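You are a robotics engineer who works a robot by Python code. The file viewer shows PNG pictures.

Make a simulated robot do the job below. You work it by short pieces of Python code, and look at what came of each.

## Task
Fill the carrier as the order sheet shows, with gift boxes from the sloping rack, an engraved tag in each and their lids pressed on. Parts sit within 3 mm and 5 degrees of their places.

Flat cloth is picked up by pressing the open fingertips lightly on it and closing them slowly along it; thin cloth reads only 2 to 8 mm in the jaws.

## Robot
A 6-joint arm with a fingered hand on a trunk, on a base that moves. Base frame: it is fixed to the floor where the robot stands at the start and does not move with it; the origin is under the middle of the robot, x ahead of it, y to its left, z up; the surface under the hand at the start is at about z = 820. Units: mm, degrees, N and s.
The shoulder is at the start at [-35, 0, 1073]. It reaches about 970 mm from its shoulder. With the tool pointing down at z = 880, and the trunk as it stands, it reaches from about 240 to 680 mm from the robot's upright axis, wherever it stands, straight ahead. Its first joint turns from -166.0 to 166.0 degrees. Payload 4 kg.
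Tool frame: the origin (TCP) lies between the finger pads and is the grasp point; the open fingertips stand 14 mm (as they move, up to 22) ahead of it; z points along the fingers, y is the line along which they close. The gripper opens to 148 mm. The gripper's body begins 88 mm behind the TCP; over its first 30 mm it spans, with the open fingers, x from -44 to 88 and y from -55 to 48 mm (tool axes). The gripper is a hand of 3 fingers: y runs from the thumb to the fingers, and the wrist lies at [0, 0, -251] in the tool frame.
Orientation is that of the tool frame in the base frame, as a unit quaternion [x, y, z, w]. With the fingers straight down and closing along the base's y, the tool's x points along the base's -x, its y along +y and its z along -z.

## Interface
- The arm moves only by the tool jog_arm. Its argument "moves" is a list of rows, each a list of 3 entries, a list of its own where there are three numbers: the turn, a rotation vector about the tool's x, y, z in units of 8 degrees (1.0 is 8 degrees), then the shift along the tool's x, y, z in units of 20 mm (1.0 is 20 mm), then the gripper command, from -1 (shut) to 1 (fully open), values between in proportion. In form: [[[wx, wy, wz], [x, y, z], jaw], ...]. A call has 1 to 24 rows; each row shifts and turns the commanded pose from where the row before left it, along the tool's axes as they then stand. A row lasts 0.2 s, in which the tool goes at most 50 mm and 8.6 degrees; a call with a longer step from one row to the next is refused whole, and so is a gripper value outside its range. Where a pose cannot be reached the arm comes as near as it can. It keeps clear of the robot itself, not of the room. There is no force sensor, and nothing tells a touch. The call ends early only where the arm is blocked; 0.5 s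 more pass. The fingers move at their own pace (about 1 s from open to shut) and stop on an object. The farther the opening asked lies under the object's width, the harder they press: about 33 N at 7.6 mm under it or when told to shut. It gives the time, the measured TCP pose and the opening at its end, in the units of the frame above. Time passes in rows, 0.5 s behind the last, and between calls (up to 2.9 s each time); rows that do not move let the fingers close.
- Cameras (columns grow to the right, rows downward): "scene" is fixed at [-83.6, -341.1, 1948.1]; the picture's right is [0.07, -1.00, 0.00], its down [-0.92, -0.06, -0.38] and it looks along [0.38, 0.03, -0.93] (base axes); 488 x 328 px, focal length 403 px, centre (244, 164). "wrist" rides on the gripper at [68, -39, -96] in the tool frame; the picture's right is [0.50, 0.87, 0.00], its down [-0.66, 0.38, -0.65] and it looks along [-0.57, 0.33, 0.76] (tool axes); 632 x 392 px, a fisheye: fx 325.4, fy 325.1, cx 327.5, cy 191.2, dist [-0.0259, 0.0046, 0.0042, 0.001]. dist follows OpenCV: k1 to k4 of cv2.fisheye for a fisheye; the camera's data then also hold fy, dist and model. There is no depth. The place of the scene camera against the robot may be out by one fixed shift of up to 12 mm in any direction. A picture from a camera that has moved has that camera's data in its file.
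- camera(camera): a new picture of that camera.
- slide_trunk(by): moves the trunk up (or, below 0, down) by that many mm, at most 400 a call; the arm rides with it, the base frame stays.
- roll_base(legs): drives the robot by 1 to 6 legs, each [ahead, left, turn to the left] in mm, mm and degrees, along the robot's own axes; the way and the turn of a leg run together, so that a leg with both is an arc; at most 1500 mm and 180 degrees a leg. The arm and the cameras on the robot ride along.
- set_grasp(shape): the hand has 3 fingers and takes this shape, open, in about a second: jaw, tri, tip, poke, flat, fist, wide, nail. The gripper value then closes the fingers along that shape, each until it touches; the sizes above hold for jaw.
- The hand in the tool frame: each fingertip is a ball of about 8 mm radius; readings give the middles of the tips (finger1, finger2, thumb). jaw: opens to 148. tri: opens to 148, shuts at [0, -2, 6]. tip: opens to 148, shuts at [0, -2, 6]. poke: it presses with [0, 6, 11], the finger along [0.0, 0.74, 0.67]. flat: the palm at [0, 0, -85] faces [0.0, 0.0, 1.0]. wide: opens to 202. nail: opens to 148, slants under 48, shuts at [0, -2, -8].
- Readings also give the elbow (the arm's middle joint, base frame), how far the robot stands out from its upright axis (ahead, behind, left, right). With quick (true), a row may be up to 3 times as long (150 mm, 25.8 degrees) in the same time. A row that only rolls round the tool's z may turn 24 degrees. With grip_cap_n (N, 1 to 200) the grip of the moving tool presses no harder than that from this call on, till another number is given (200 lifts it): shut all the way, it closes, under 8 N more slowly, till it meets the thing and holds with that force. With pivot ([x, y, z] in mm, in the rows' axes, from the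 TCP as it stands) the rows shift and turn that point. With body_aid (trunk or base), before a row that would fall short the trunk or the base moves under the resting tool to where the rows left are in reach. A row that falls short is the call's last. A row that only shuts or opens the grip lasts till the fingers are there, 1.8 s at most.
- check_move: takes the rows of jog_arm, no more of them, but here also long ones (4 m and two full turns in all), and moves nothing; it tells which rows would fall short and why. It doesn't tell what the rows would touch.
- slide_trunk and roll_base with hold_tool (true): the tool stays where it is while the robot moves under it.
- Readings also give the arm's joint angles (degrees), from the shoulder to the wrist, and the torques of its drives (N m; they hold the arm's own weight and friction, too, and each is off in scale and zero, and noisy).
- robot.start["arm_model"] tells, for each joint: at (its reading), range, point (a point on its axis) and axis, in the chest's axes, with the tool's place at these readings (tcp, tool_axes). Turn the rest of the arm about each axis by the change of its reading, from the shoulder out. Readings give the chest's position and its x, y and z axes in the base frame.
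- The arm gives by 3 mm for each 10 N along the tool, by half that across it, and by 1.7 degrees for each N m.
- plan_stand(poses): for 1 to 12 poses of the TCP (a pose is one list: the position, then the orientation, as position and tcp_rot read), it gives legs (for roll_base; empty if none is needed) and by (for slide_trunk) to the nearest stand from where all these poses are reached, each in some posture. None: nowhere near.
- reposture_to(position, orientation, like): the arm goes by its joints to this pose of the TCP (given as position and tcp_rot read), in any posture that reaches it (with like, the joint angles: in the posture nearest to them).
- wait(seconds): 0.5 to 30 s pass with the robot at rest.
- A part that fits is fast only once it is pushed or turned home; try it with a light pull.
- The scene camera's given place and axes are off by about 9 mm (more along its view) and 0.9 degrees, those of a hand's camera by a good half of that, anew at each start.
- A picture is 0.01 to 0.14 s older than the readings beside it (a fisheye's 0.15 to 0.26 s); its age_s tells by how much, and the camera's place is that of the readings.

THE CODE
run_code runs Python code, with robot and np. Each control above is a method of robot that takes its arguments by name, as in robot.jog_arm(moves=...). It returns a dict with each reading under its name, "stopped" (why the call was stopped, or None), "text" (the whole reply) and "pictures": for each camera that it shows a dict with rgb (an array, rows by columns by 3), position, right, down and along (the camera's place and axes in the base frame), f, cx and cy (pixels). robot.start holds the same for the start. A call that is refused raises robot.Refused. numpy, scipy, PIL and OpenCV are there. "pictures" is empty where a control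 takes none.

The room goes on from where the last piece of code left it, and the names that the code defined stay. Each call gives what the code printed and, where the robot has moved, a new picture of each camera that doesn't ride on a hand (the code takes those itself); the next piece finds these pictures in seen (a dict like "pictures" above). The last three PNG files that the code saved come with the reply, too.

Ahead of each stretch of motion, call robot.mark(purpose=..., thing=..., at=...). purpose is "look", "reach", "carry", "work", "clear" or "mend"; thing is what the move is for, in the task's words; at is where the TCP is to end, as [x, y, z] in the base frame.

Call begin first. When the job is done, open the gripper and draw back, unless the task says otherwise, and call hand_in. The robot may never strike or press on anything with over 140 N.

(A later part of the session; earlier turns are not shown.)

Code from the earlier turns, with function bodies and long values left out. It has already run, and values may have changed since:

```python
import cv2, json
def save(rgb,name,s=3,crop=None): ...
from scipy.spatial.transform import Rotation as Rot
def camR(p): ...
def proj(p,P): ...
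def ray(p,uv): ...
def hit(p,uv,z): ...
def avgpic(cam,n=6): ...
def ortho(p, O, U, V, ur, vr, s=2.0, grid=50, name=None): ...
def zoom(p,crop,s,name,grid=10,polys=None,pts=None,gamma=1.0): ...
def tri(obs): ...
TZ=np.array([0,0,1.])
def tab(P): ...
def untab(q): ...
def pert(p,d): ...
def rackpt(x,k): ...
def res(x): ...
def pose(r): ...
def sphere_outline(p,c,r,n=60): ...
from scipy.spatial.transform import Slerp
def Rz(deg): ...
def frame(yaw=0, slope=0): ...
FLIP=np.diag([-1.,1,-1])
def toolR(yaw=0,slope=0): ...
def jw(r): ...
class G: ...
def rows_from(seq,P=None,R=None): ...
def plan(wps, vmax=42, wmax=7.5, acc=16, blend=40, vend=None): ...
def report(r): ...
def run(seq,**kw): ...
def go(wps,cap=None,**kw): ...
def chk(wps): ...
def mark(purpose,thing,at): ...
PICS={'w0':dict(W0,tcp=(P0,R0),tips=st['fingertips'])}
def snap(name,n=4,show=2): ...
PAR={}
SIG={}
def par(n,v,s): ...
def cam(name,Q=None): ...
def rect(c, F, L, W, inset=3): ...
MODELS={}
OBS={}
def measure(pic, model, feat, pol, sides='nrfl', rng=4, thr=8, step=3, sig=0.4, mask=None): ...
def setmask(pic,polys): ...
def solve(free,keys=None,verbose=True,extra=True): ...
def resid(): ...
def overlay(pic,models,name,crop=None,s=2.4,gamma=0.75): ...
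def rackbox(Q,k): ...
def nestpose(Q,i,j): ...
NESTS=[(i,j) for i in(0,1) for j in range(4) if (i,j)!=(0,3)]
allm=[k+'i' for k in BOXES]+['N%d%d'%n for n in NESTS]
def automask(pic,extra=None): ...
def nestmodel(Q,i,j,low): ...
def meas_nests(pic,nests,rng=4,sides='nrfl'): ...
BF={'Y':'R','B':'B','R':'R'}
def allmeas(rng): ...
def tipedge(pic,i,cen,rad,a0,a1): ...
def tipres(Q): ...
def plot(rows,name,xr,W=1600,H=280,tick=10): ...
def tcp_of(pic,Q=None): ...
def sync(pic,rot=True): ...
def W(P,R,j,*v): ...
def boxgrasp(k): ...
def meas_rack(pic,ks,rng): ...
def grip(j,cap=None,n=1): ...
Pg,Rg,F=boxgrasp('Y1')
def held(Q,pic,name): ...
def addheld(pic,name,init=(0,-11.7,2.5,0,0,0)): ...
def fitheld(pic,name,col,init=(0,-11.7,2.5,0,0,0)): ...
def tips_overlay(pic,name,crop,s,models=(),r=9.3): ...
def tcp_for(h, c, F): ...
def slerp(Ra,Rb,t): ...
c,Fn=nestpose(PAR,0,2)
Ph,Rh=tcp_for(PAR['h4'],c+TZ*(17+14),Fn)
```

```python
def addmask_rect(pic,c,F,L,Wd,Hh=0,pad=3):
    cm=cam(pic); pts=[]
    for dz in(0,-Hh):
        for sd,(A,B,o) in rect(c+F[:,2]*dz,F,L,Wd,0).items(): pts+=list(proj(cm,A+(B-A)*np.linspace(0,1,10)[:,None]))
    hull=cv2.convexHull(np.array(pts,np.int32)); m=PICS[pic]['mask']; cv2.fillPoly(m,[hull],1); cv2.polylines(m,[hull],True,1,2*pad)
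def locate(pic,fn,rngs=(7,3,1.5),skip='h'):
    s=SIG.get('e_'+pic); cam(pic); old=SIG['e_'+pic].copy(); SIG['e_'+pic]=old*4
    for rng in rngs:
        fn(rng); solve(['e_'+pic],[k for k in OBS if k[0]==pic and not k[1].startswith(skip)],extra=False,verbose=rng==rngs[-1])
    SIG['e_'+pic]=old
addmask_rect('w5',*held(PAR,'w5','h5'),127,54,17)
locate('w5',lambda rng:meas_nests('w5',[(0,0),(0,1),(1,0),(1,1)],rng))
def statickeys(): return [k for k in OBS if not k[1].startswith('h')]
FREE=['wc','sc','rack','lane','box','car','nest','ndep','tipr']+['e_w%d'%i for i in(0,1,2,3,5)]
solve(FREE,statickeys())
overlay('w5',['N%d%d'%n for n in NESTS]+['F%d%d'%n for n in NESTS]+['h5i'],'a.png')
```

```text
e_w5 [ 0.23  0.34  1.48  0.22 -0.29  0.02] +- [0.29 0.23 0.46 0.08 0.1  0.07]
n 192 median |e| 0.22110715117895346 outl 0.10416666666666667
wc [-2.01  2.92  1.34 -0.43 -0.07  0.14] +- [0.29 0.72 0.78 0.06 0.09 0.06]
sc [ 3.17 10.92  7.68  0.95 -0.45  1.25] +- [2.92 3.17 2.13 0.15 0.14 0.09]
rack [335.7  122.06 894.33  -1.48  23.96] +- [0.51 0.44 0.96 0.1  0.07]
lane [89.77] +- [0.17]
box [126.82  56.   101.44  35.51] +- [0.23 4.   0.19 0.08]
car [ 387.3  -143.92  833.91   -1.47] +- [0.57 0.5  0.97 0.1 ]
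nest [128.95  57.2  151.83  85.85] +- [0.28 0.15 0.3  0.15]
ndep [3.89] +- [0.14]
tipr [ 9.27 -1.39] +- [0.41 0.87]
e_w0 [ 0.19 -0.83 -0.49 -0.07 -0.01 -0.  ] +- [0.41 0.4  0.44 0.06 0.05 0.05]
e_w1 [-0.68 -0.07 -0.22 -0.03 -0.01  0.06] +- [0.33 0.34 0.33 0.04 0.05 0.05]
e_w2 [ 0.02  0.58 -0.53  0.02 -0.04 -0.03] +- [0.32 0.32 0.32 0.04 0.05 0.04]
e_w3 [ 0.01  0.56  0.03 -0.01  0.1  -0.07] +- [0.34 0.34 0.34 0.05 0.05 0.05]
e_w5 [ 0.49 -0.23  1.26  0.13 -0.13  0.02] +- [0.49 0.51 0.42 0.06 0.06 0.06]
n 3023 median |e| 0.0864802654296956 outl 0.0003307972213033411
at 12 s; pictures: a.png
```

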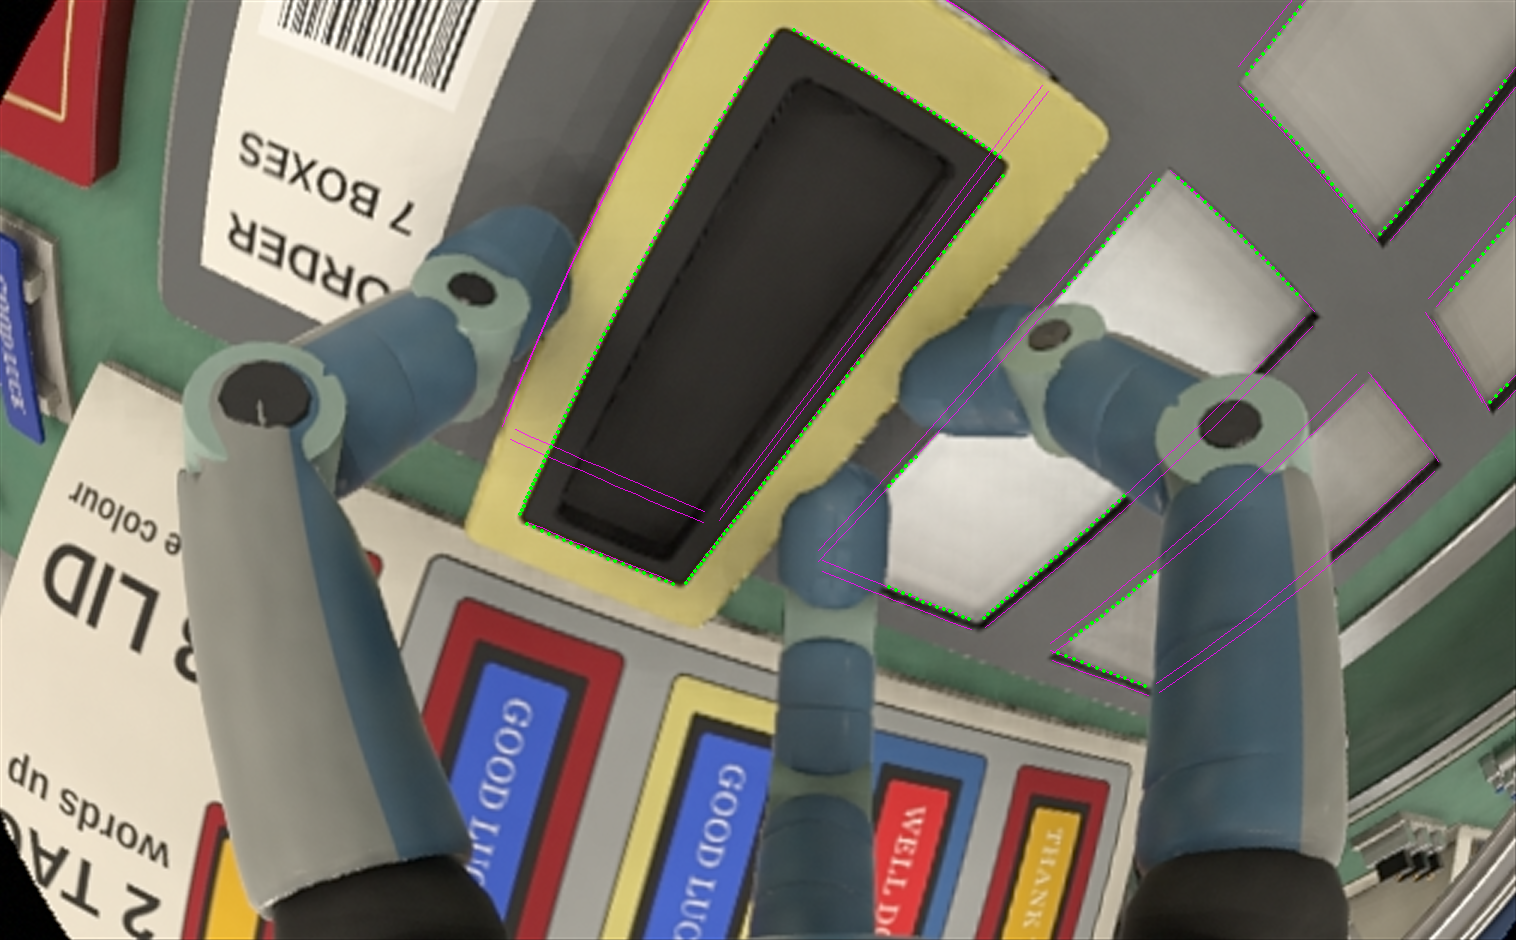

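```python
def hitplane(c,uv,P,n): d=ray(c,uv); o=c['position']; return o+d*(((P-o)@n)/(d@n))
cc,F=rackbox(PAR,'B1')
for pic in('w3','w4'):
    ortho(cam(pic),cc-F[:,1]*26.8,F[:,0],-F[:,2],(-85,-20),(-10,30),14,2,pic+'o.png')
fitheld('w5','h5','Y',PAR['h5']); sync('w5')
bc,bF=held(PAR,'w5','h5'); c,Fn=nestpose(PAR,0,2); print('box in nest',(bc-c)@Fn,Rot.from_matrix(Fn.T@bF).as_rotvec(degrees=True))
```

```text
h5 [ -0.36 -14.78   2.22  -1.77   1.05   0.16] +- [10. 10. 10. 10. 10. 10.]
Traceback (most recent call last):
  File "code22", line 6, in <module>
    fitheld('w5','h5','Y',PAR['h5']); sync('w5')
    ~~~~~~~^^^^^^^^^^^^^^^^^^^^^^^^^
  File "code18", line 17, in fitheld
    measure(pic,name+'i',BF[col],-1,rng=rng,thr=10); solve([name],[(pic,name+'i')],verbose=rng<2,extra=False)
                                                     ~~~~~^^^^^^^^^^^^^^^^^^^^^^^^^^^^^^^^^^^^^^^^^^^^^^^^^^^
  File "code11", line 94, in solve
    if verbose: e=np.concatenate([a[2] for a in G.res]); print('n',len(e),'median |e|',np.median(np.abs(e)),'outl',np.mean(np.abs(e)>1.2))
                  ~~~~~~~~~~~~~~^^^^^^^^^^^^^^^^^^^^^^^
ValueError: need at least one array to concatenate
at 12 s; pictures: w3o.png, w4o.png
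```

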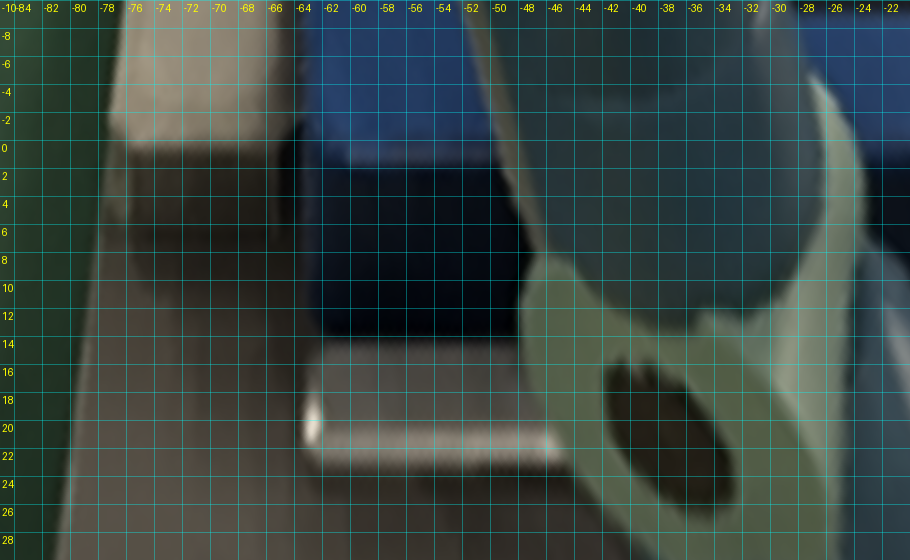

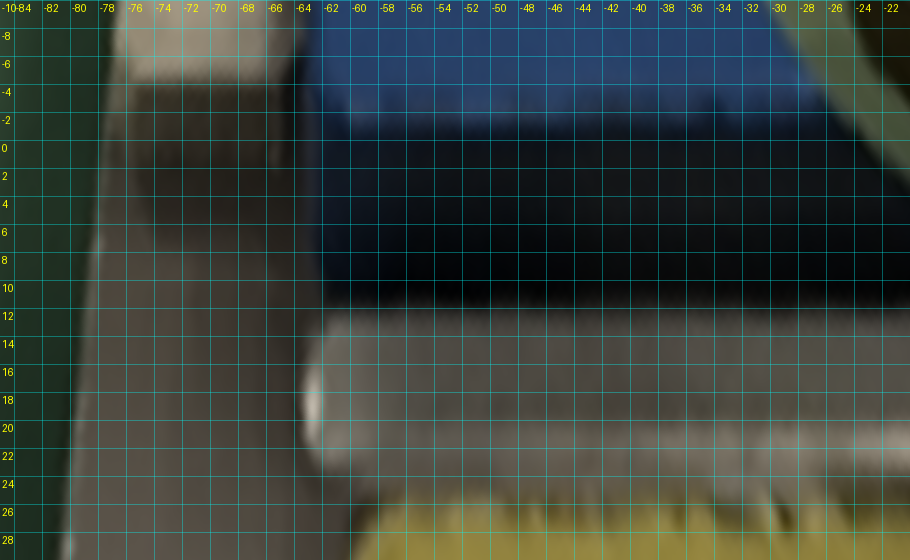

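```python
sync('w5')
bc,bF=held(PAR,'w5','h5'); c,Fn=nestpose(PAR,0,2); print('box in nest',(bc-c)@Fn,Rot.from_matrix(Fn.T@bF).as_rotvec(degrees=True))
h=PAR['h5'].copy(); h[3]*=0.6; h[4]*=0.8
P1,R1=tcp_for(h,c+TZ*21,Fn); P2,R2=tcp_for(h,c+TZ*(-3.9+14.5),Fn)
go([W(P1,R1,-1),W(P2,R2,-1,5)],vmax=8,acc=6,blend=4)
p=snap('w6',show=0); automask('w6')
fitheld('w6','h6','Y',PAR['h5'])
addmask_rect('w6',*held(PAR,'w6','h6'),127,54,17)
locate('w6',lambda rng:meas_nests('w6',[(0,0),(0,1),(1,0),(1,1)],rng)); sync('w6')
bc,bF=held(PAR,'w6','h6'); print('box in nest',(bc-c)@Fn,Rot.from_matrix(Fn.T@bF).as_rotvec(degrees=True))
overlay('w6',['N%d%d'%n for n in NESTS]+['h6i'],'a.png')
```

```text
true-cmd [-1.77 -0.33  3.25] [ 0.09 -0.24 -0.  ]  reading-cmd [-0.87 -0.18  0.8 ]
box in nest [-0.7  -0.15 34.  ] [0.34 0.34 0.17]
rows 5
t 13.0 stop None tab [ 462.63 -173.95  847.  ] err tab [-1.17 -0.32  3.8 ] rot [-0.67 -0.14  0.21] grip 61.5 tips [[16.8, 16.8, 2.2], [-16.0, 16.4, 2.0], [-0.7, -48.1, 5.9]] 
  q [41.4, 31.8, 0.0, 101.3, 7.8, 38.7, -112.3] tau [1.73, -15.15, -0.59, -2.79, 0.08, -0.06, -0.18]
h6 [ -0.32 -15.47   1.52  -1.91   0.6    0.34] +- [0.08 0.07 0.26 0.55 0.24 0.1 ]
n 193 median |e| 0.06747558515529302 outl 0.0
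e_w6 [-0.27 -0.94  0.63  0.31 -0.2   0.02] +- [0.23 0.24 0.36 0.07 0.09 0.07]
n 165 median |e| 0.12257198849451108 outl 0.0
true-cmd [-1.41 -0.4   5.36] [-0.25 -0.2   0.12]  reading-cmd [-1.17 -0.32  3.8 ]
box in nest [ 0.33 -0.76 13.52] [ 0.51 -0.2  -0.04]
at 13 s; pictures: scene, a.png
```

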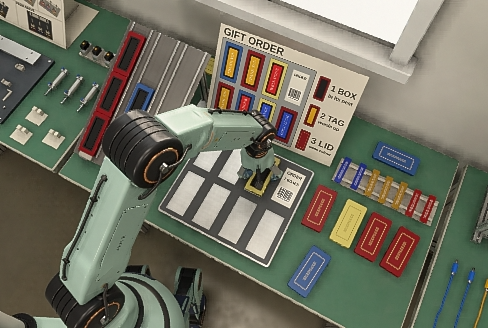

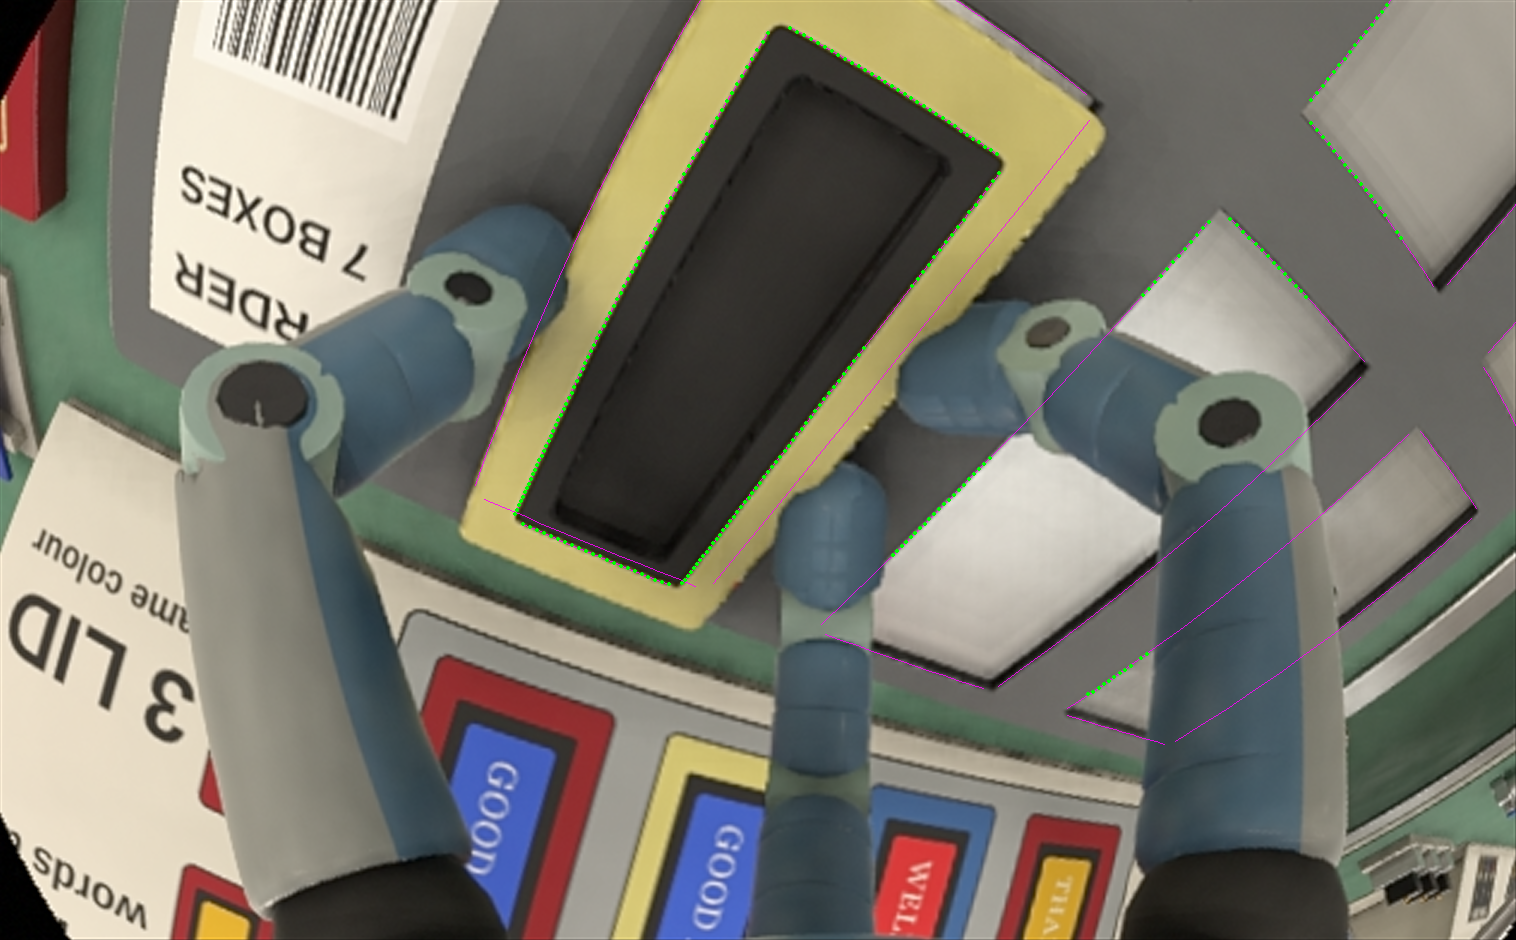

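```python
BH=13.5
mark('clear','yellow gift box',G.P+TZ*50)
grip(jw(56))
G.off=untab([-0.94,-0.78,0.43]); G.offR=np.eye(3)
def boxgrasp(k):
    c,F=rackbox(PAR,k); return c+F[:,1]*13+F[:,2]*2.8,F@FLIP,F
Pg,Rg,F=boxgrasp('Y1')
seq=plan([(G.P+TZ*55,G.R,jw(56),25),W(untab([330,30,950]),slerp(G.R,Rg,0.7),jw(56)),W(Pg+F[:,2]*55,Rg,jw(56)),W(Pg+F[:,2]*25,Rg,jw(56),18)],blend=50)
mark('reach','yellow gift box',Pg)
run(seq)
p=snap('w7',show=0); automask('w7')
overlay('w7',allm,'a.png')
```

```text
t 14.5 stop None tab [ 464.4  -172.75  848.9 ] err tab [0.6  0.88 5.7 ] rot [ 0.07 -0.34  0.33] grip 114.1 tips [[65.0, 35.0, 3.6], [-57.3, 32.3, 5.2], [-0.1, -54.8, 6.6]] 
  q [41.7, 31.8, 0.0, 101.2, 9.0, 38.9, -113.6] tau [2.18, -12.43, -0.62, -1.89, -0.42, -0.41, -0.12]
t 17.6 stop None tab [325.   134.55 919.2 ] err tab [-0.75 -1.58 -0.13] rot [-0.08  0.06 -0.28] grip 98.5 tips [[48.7, 27.5, 6.5], [-48.4, 28.0, 5.6], [0.4, -55.9, 6.1]] 
  q [-7.8, 0.0, 0.0, 142.0, -61.1, 16.0, 0.3] tau [-0.42, -9.2, -0.52, -3.79, -0.16, -0.09, -0.21]
at 18 s; pictures: scene, a.png
```

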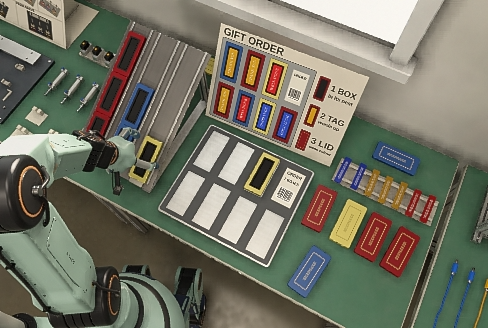

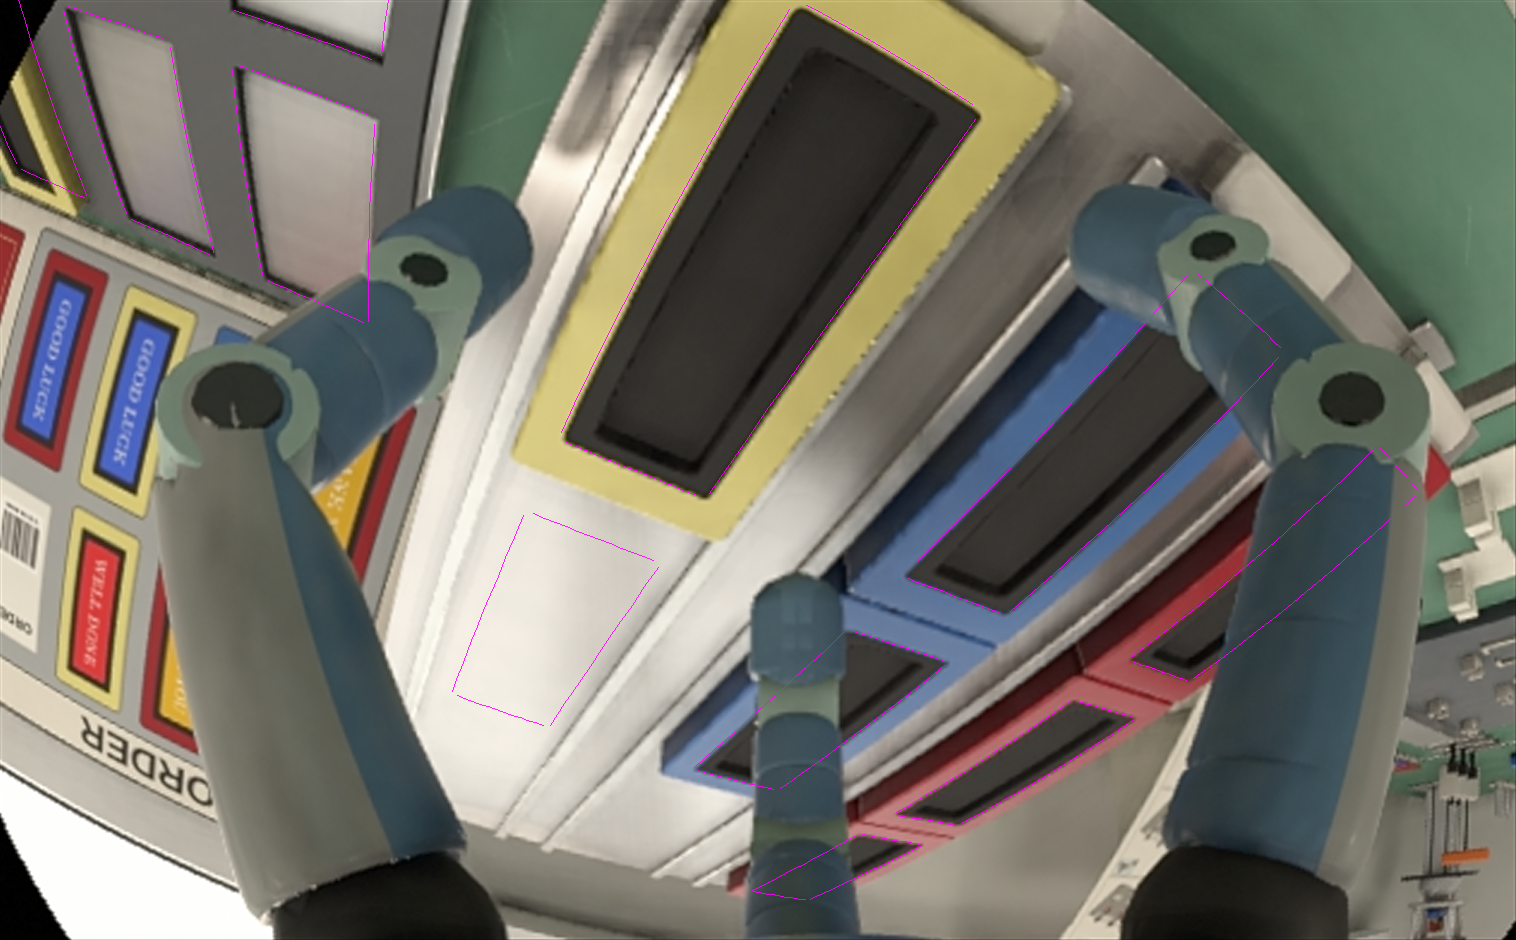

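```python
def addfree(name,c,F,sig=(5,5,5,3,3,3)):
    par(name,np.zeros(6),sig); 
    def ps(Q,c=c.copy(),F=F.copy()): d=Q[name]; return c+F@d[:3],F@Rot.from_rotvec(np.radians(d[3:])).as_matrix()
    POSE[name]=ps; MODELS[name+'i']=lambda Q:rect(*ps(Q),*Q['box'][2:4],2)
POSE={}
def see_front(pic,lane,name,others):
    addfree(name,*rackbox(PAR,lane+'1'),sig=(1.5,3,.05,.05,.05,2))
    cam(pic); old=SIG['e_'+pic].copy(); SIG['e_'+pic]=old*2.5
    for rng in(7,3,1.5):
        measure(pic,name+'i',BF[lane],-1,rng=rng,thr=10); meas_rack(pic,others,min(rng,4))
        solve(['e_'+pic,name],[k for k in OBS if k[0]==pic],extra=False,verbose=rng<2)
    SIG['e_'+pic]=old; sync(pic)
    c,F=POSE[name](PAR); return c+F[:,1]*12.5+F[:,2]*2.8,F@FLIP,F
Pg,Rg,F=see_front('w7','Y','f7',['B1','B2','R1','R2'])
mark('reach','yellow gift box',Pg)
seq=plan([W(Pg,Rg,jw(56))],vmax=12); seq+=[seq[-1]]
seq.append((seq[-1][0],seq[-1][1],jw(39)))
run(seq,grip_cap_n=15)
p=snap('w8',show=0); automask('w8'); fitheld('w8','h8','Y')
tips_overlay('w8','a.png',(170,0,480,280),4,['h8i'])
```

```text
e_w7 [-0.72 -0.15  0.21  0.02  0.01 -0.04] +- [0.24 0.31 0.25 0.05 0.06 0.07]
f7 [ 0.09  0.21 -0.    0.    0.01 -0.01] +- [0.2  0.16 0.05 0.05 0.05 0.12]
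n 405 median |e| 0.08009483703649907 outl 0.0
true-cmd [-1.07 -1.78  1.2 ] [-0.04  0.06 -0.18]  reading-cmd [-0.75 -1.58 -0.13]
t 19.9 stop None tab [335.82 137.51 896.7 ] err tab [-0.3   0.93  0.95] rot [-0.14  0.13  0.15] grip 65.8 tips [[22.2, 22.2, 2.7], [-20.9, 23.4, 3.3], [0.6, -47.0, 4.9]] 
  q [-6.8, 5.0, 0.0, 141.2, -76.0, 13.7, 14.3] tau [1.95, -9.26, -0.53, -2.12, -0.21, 1.18, -0.17]
h8 [  0.2  -13.1    1.42   0.68   0.21   0.23] +- [0.09 0.07 0.28 0.51 0.25 0.1 ]
n 200 median |e| 0.053357337538808586 outl 0.0
at 20 s; pictures: scene, a.png
```

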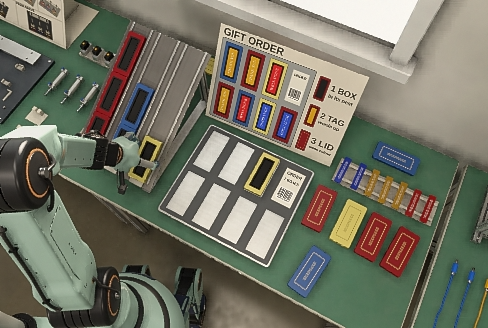

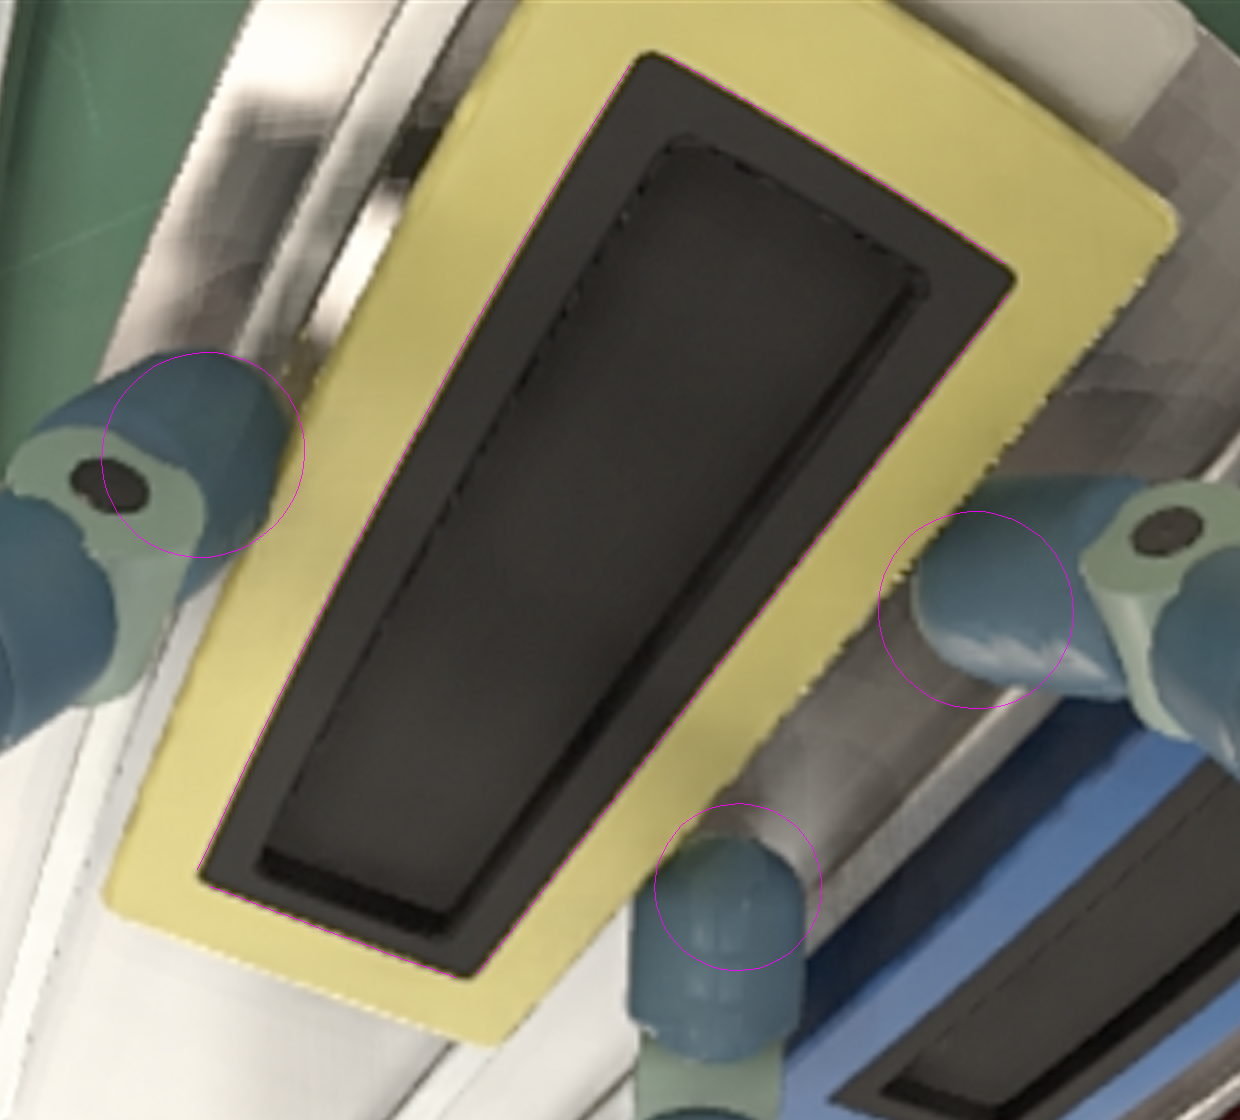

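```python
PLACED={}
def addplaced(i,j,col):
    nm='P%d%d'%(i,j); c,F=nestpose(PAR,i,j); par(nm,[0,0,0],[1.5,1.5,1.5]); PLACED[(i,j)]=col
    def ps(Q):
        c,F=nestpose(Q,i,j); d=Q[nm]; return c+F@np.array([d[0],d[1],Q['bh'][0]]),F@Rz(d[2])
    POSE[nm]=ps; MODELS[nm+'i']=lambda Q:rect(*ps(Q),*Q['box'][2:4],2)
par('bh',[13.5],[1]); addplaced(0,2,'Y')
def see_carrier(pic,hname=None,col=None,skip=(),h0=(0,-14.5,2,0,0,0)):
    automask(pic)
    if hname:
        fitheld(pic,hname,col,h0); addmask_rect(pic,*held(PAR,pic,hname),127,54,17)
    m0=PICS[pic]['mask'].copy()
    for k in PLACED: addmask_rect(pic,*POSE['P%d%d'%k](PAR),127,54,13,2)
    m1=PICS[pic]['mask'].copy()
    cam(pic); old=SIG['e_'+pic].copy(); SIG['e_'+pic]=old*3
    for rng in(6,3,1.5):
        PICS[pic]['mask']=m1; meas_nests(pic,[n for n in NESTS if n not in PLACED and n not in skip],rng)
        PICS[pic]['mask']=m0
        for k,cl in PLACED.items(): measure(pic,'P%d%di'%k,BF[cl],-1,rng=rng,thr=10)
        solve(['e_'+pic]+['P%d%d'%k for k in PLACED],[k for k in OBS if OBS[k] and ((k[0]==pic and not k[1].startswith('h')) or k[1].startswith('P'))],extra=False,verbose=rng<2)
    SIG['e_'+pic]=old; sync(pic)
def carry_box(F,i,j,via,hz=17):
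    c,Fn=nestpose(PAR,i,j); lift=(G.P+F[:,2]*45,G.R,G.j,16)
    G.off=untab([-1.5,-0.5,2.5]); G.offR=np.eye(3)
    Ph,Rh=tcp_for(np.array([0,-14.8,2,-1,0.5,0.2]),c+TZ*(BH+hz),Fn)
    go([lift]+[W(untab(v),slerp(G.R,Rh,t),G.j) for v,t in via]+[W(Ph+TZ*30,Rh,G.j),W(Ph,Rh,G.j,14)],vmax=36,acc=12,blend=45)
mark('carry','yellow gift box',nestpose(PAR,1,2)[0]+TZ*15)
carry_box(F,1,2,[([312,20,935],0.5)])
p=snap('w9',show=0); see_carrier('w9','h9','Y',skip=[(1,2)])
def boxerr(pic,h,i,j):
    bc,bF=held(PAR,pic,h); c,Fn=nestpose(PAR,i,j); print('box in nest',(bc-c)@Fn,Rot.from_matrix(Fn.T@bF).as_rotvec(degrees=True))
boxerr('w9','h9',1,2)
def carmodels(): return ['N%d%d'%n for n in NESTS]+['P%d%di'%k for k in PLACED]
overlay('w9',carmodels()+['h9i'],'a.png')
```

```text
rows 15
t 23.4 stop None tab [ 312.   -169.34  863.3 ] err tab [-0.12  0.22 -0.35] rot [0.02 0.17 0.06] grip 60.5 tips [[20.1, 21.0, 3.3], [-19.1, 20.8, 2.8], [0.8, -44.7, 5.5]] 
  q [48.6, 16.3, 0.0, 129.6, 14.3, 27.5, -126.1] tau [1.43, -13.52, -0.61, -3.16, -0.14, -0.15, -0.08]
h9 [  0.49 -11.39   1.83  -1.9   -0.24  -0.6 ] +- [0.08 0.08 0.27 0.54 0.25 0.1 ]
n 196 median |e| 0.06037307961477531 outl 0.0
e_w9 [-0.69 -0.34  1.85  0.   -0.15  0.01] +- [0.15 0.2  0.12 0.05 0.04 0.04]
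P02 [-3.07  0.27 -0.12] +- [0.23 0.15 0.21]
n 385 median |e| 0.14663594413819273 outl 0.005194805194805195
true-cmd [-0.6  -1.05  1.97] [ 0.05 -0.18 -0.11]  reading-cmd [-0.12  0.22 -0.35]
box in nest [ 0.39  2.89 30.07] [ 0.95 -0.91  0.7 ]
at 23 s; pictures: scene, a.png
```

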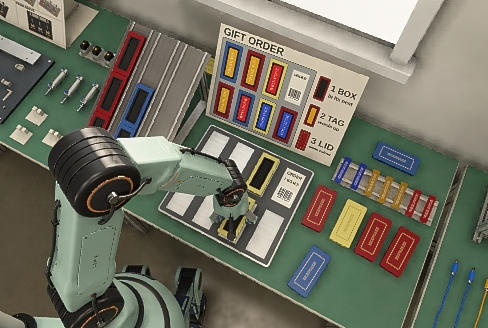

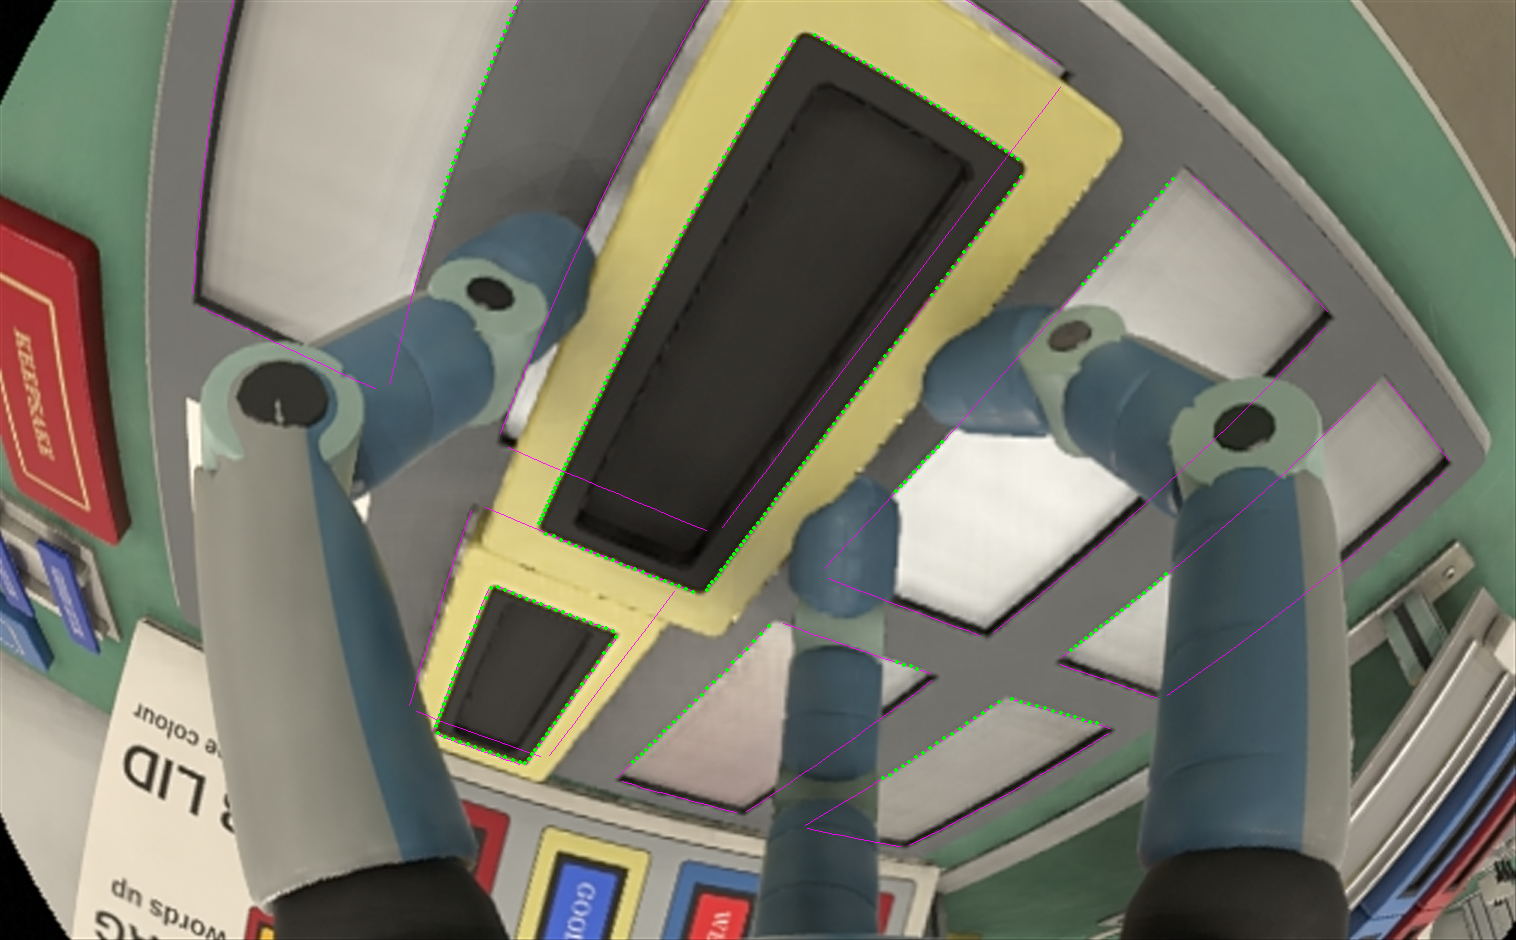

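```python
PICS['s2']=dict(avgpic('scene',4),scene=True); setmask('s2',[[(0,120),(120,125),(230,160),(256,190),(256,245),(0,328)]])
measure('s2','P02i','R',-1,rng=2,thr=10); measure('w7','P02i','R',-1,rng=3,thr=10); meas_nests('w7',[(0,0),(0,1),(1,0)],2)
for k in list(OBS):
    if k[0]=='w7' and k[1]=='P02i': OBS[k]=[]
SIG['bh'][:]=3; par('eb',[0],[1])
def allfree(): return ['wc','sc','rack','lane','box','car','nest','ndep','tipr','bh']+['e_'+n for n in PICS if not PICS[n].get('scene') and any(k[0]==n and OBS[k] and not k[1].startswith('h') for k in OBS)]+['P%d%d'%k for k in PLACED]
solve(allfree()+['f7'],statickeys())
PICS['w9']['mask'][:]=0; automask('w9'); fitheld('w9','h9','Y',PAR['h9']); sync('w9'); boxerr('w9','h9',1,2)
```

```text
wc [-2.14  2.95  0.95 -0.46 -0.02  0.16] +- [0.26 0.39 0.35 0.04 0.06 0.05]
sc [ 3.38 11.74  8.19  0.99 -0.47  1.25] +- [2.59 3.   1.56 0.14 0.13 0.07]
rack [335.56 122.12 894.19  -1.47  23.97] +- [0.37 0.41 0.25 0.07 0.05]
lane [89.82] +- [0.15]
box [126.85  56.   101.47  35.55] +- [0.19 4.   0.16 0.07]
car [ 387.27 -143.71  833.61   -1.48] +- [0.44 0.4  0.29 0.07]
nest [128.82  57.08 151.77  85.79] +- [0.2  0.11 0.22 0.11]
ndep [3.72] +- [0.1]
tipr [ 9.25 -1.56] +- [0.38 0.7 ]
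bh [11.27] +- [0.36]
e_w0 [ 0.24 -0.74 -0.86 -0.1  -0.01  0.01] +- [0.35 0.37 0.39 0.05 0.05 0.04]
e_w1 [-0.51 -0.   -0.55 -0.05  0.01  0.06] +- [0.29 0.3  0.28 0.04 0.05 0.04]
e_w2 [ 0.21  0.71 -0.9  -0.   -0.02 -0.04] +- [0.27 0.28 0.25 0.04 0.04 0.04]
e_w3 [ 0.17  0.7  -0.3  -0.04  0.13 -0.08] +- [0.3  0.31 0.28 0.04 0.05 0.05]
e_w5 [ 0.77  0.06  0.71  0.09 -0.1   0.  ] +- [0.34 0.35 0.34 0.06 0.06 0.05]
e_w6 [ 0.15 -0.53  0.59  0.14 -0.08  0.01] +- [0.34 0.36 0.34 0.06 0.06 0.06]
e_w7 [-0.75  0.03 -0.07 -0.01  0.04 -0.06] +- [0.29 0.3  0.26 0.04 0.05 0.04]
e_w9 [-0.14 -0.27  1.29  0.03 -0.07  0.02] +- [0.33 0.34 0.29 0.05 0.05 0.05]
P02 [ 0.21  0.75 -0.07] +- [0.54 0.15 0.17]
f7 [-0.24  0.19  0.    0.    0.   -0.01] +- [0.41 0.43 0.05 0.05 0.05 0.12]
n 4149 median |e| 0.08766188186843235 outl 0.0007230657989877079
h9 [  0.6  -11.48   1.57  -1.93  -0.29  -0.6 ] +- [0.08 0.08 0.27 0.54 0.25 0.1 ]
n 196 median |e| 0.056511770625105616 outl 0.0
true-cmd [-0.27 -0.75  1.32] [ 0.04 -0.1  -0.1 ]  reading-cmd [-0.12  0.22 -0.35]
box in nest [ 0.61  2.86 29.97] [ 0.97 -0.88  0.72]
at 23 s; pictures: none, as the robot has not moved
```

```python
def lower_box(hname,i,j,ztop=13.0):
    c,Fn=nestpose(PAR,i,j); h=PAR[hname].copy(); h[3]*=0.6; h[4]*=0.8
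    P1,R1=tcp_for(h,c+TZ*21,Fn); P2,R2=tcp_for(h,c+TZ*ztop,Fn)
    return plan([W(P1,R1,G.j),W(P2,R2,G.j,5)],vmax=8,acc=6,blend=4)
run(lower_box('h9',1,2))
p=snap('w10',show=0); see_carrier('w10','h10','Y',skip=[(1,2)],h0=PAR['h9']); boxerr('w10','h10',1,2)
overlay('w10',carmodels()+['h10i'],'a.png')
```

```text
t 24.7 stop None tab [ 311.1  -172.78  847.9 ] err tab [-0.51 -0.38  1.28] rot [-0.11 -0.27 -0.28] grip 62.7 tips [[22.7, 20.1, 4.2], [-22.4, 19.7, 3.9], [0.8, -44.7, 5.5]] 
  q [48.3, 18.8, 0.0, 129.4, 13.7, 25.6, -124.6] tau [2.04, -12.71, -0.38, -2.7, -0.12, -0.05, -0.17]
h10 [  0.72 -11.04   1.84  -1.14  -1.    -0.64] +- [0.08 0.08 0.29 0.54 0.27 0.1 ]
n 191 median |e| 0.05713889087471266 outl 0.0
e_w10 [-0.4   0.52 -0.21 -0.01 -0.05 -0.13] +- [0.11 0.15 0.1  0.03 0.03 0.04]
P02 [ 0.15  0.76 -0.05] +- [0.13 0.08 0.13]
n 474 median |e| 0.0929717356885583 outl 0.002109704641350211
true-cmd [-0.21 -0.33  1.37] [-0.21 -0.27 -0.26]  reading-cmd [-0.51 -0.38  1.28]
box in nest [-0.1   0.86 12.82] [-0.28 -0.94 -0.11]
at 25 s; pictures: scene, a.png
```

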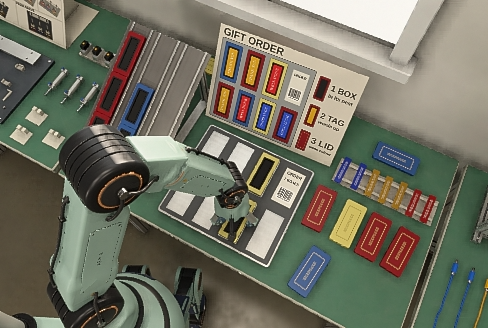

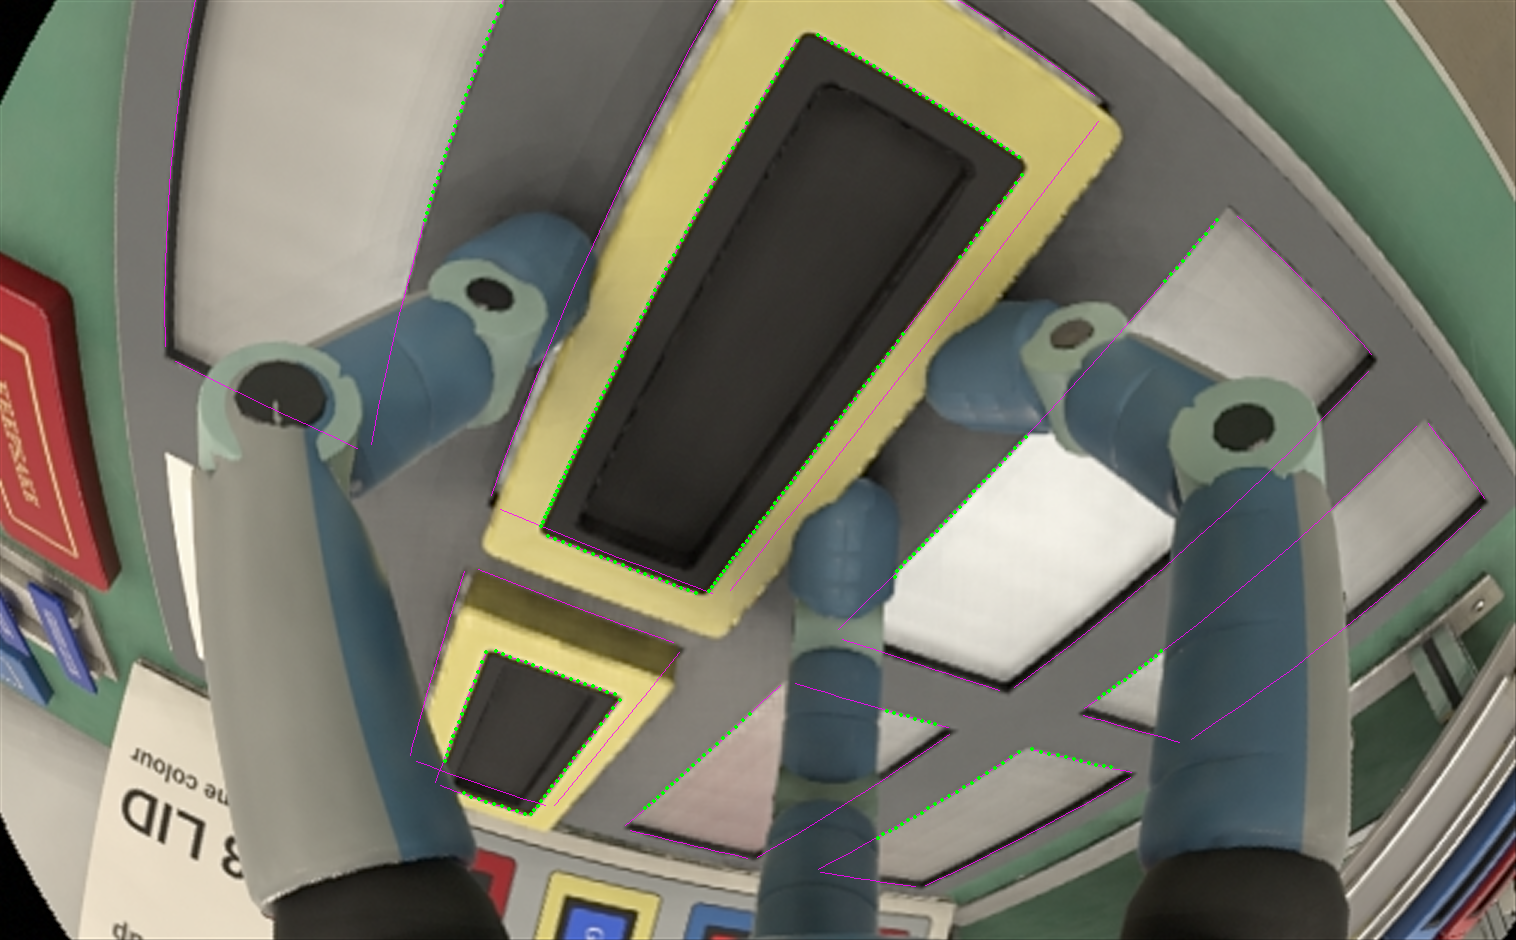

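```python
mark('clear','yellow gift box',G.P+TZ*50)
r=robot.jog_arm(moves=[[[0,0,0],[0,0,0],jw(45)],[[0,0,0],[0,0,0],jw(51)]]); G.j=jw(51); G.last=r; report(r)
addplaced(1,2,'Y')
def to_rack(lane,via):
    G.off=untab([-0.9,-1.0,0.5]); G.offR=np.eye(3)
    Pg,Rg,F=boxgrasp(lane+'1')
    mark('reach',{'B':'blue','R':'red'}[lane]+' gift box',Pg)
    go([(G.P+TZ*55,G.R,jw(53),25)]+[W(untab(v),slerp(G.R,Rg,t),jw(56)) for v,t in via]+[W(Pg+F[:,2]*60,Rg,jw(56)),W(Pg+F[:,2]*25,Rg,jw(56),18)],blend=50)
to_rack('B',[([310,50,950],0.7)])
p=snap('w11',show=0); automask('w11')
Pg,Rg,F=see_front('w11','B','f11',['B2','R1','R2','R3'])
overlay('w11',allm+['f11i'],'a.png')
```

```text
t 27.5 stop None tab [ 311.86 -172.01  849.6 ] err tab [0.25 0.39 2.98] rot [ 0.01 -0.25 -0.28] grip 85.1 tips [[43.2, 24.8, 6.0], [-41.8, 23.9, 6.1], [-0.1, -51.5, 5.8]] 
  q [48.6, 18.6, 0.0, 129.3, 14.3, 26.0, -125.3] tau [1.37, -10.39, -0.63, -2.49, -0.33, -0.21, -0.1]
rows 15
t 31.0 stop None tab [327.87 225.76 918.9 ] err tab [ 0.05 -0.34 -0.2 ] rot [-0.24 -0.2   0.17] grip 95.7 tips [[47.9, 28.0, 6.8], [-47.9, 28.3, 6.5], [0.1, -54.6, 6.5]] 
  q [-20.6, 7.0, 0.0, 132.3, -56.9, 24.4, 5.8] tau [-0.85, -11.91, -0.68, -3.83, -0.35, -0.02, -0.13]
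e_w11 [-1.92  0.69 -0.96 -0.08 -0.01  0.01] +- [0.18 0.29 0.18 0.05 0.04 0.06]
f11 [ 0.14  0.19  0.    0.    0.01 -0.05] +- [0.14 0.14 0.05 0.05 0.05 0.12]
n 440 median |e| 0.09886577759233459 outl 0.0
true-cmd [-0.01 -2.1  -0.87] [-0.25 -0.12  0.13]  reading-cmd [ 0.05 -0.34 -0.2 ]
at 31 s; pictures: scene, a.png
```

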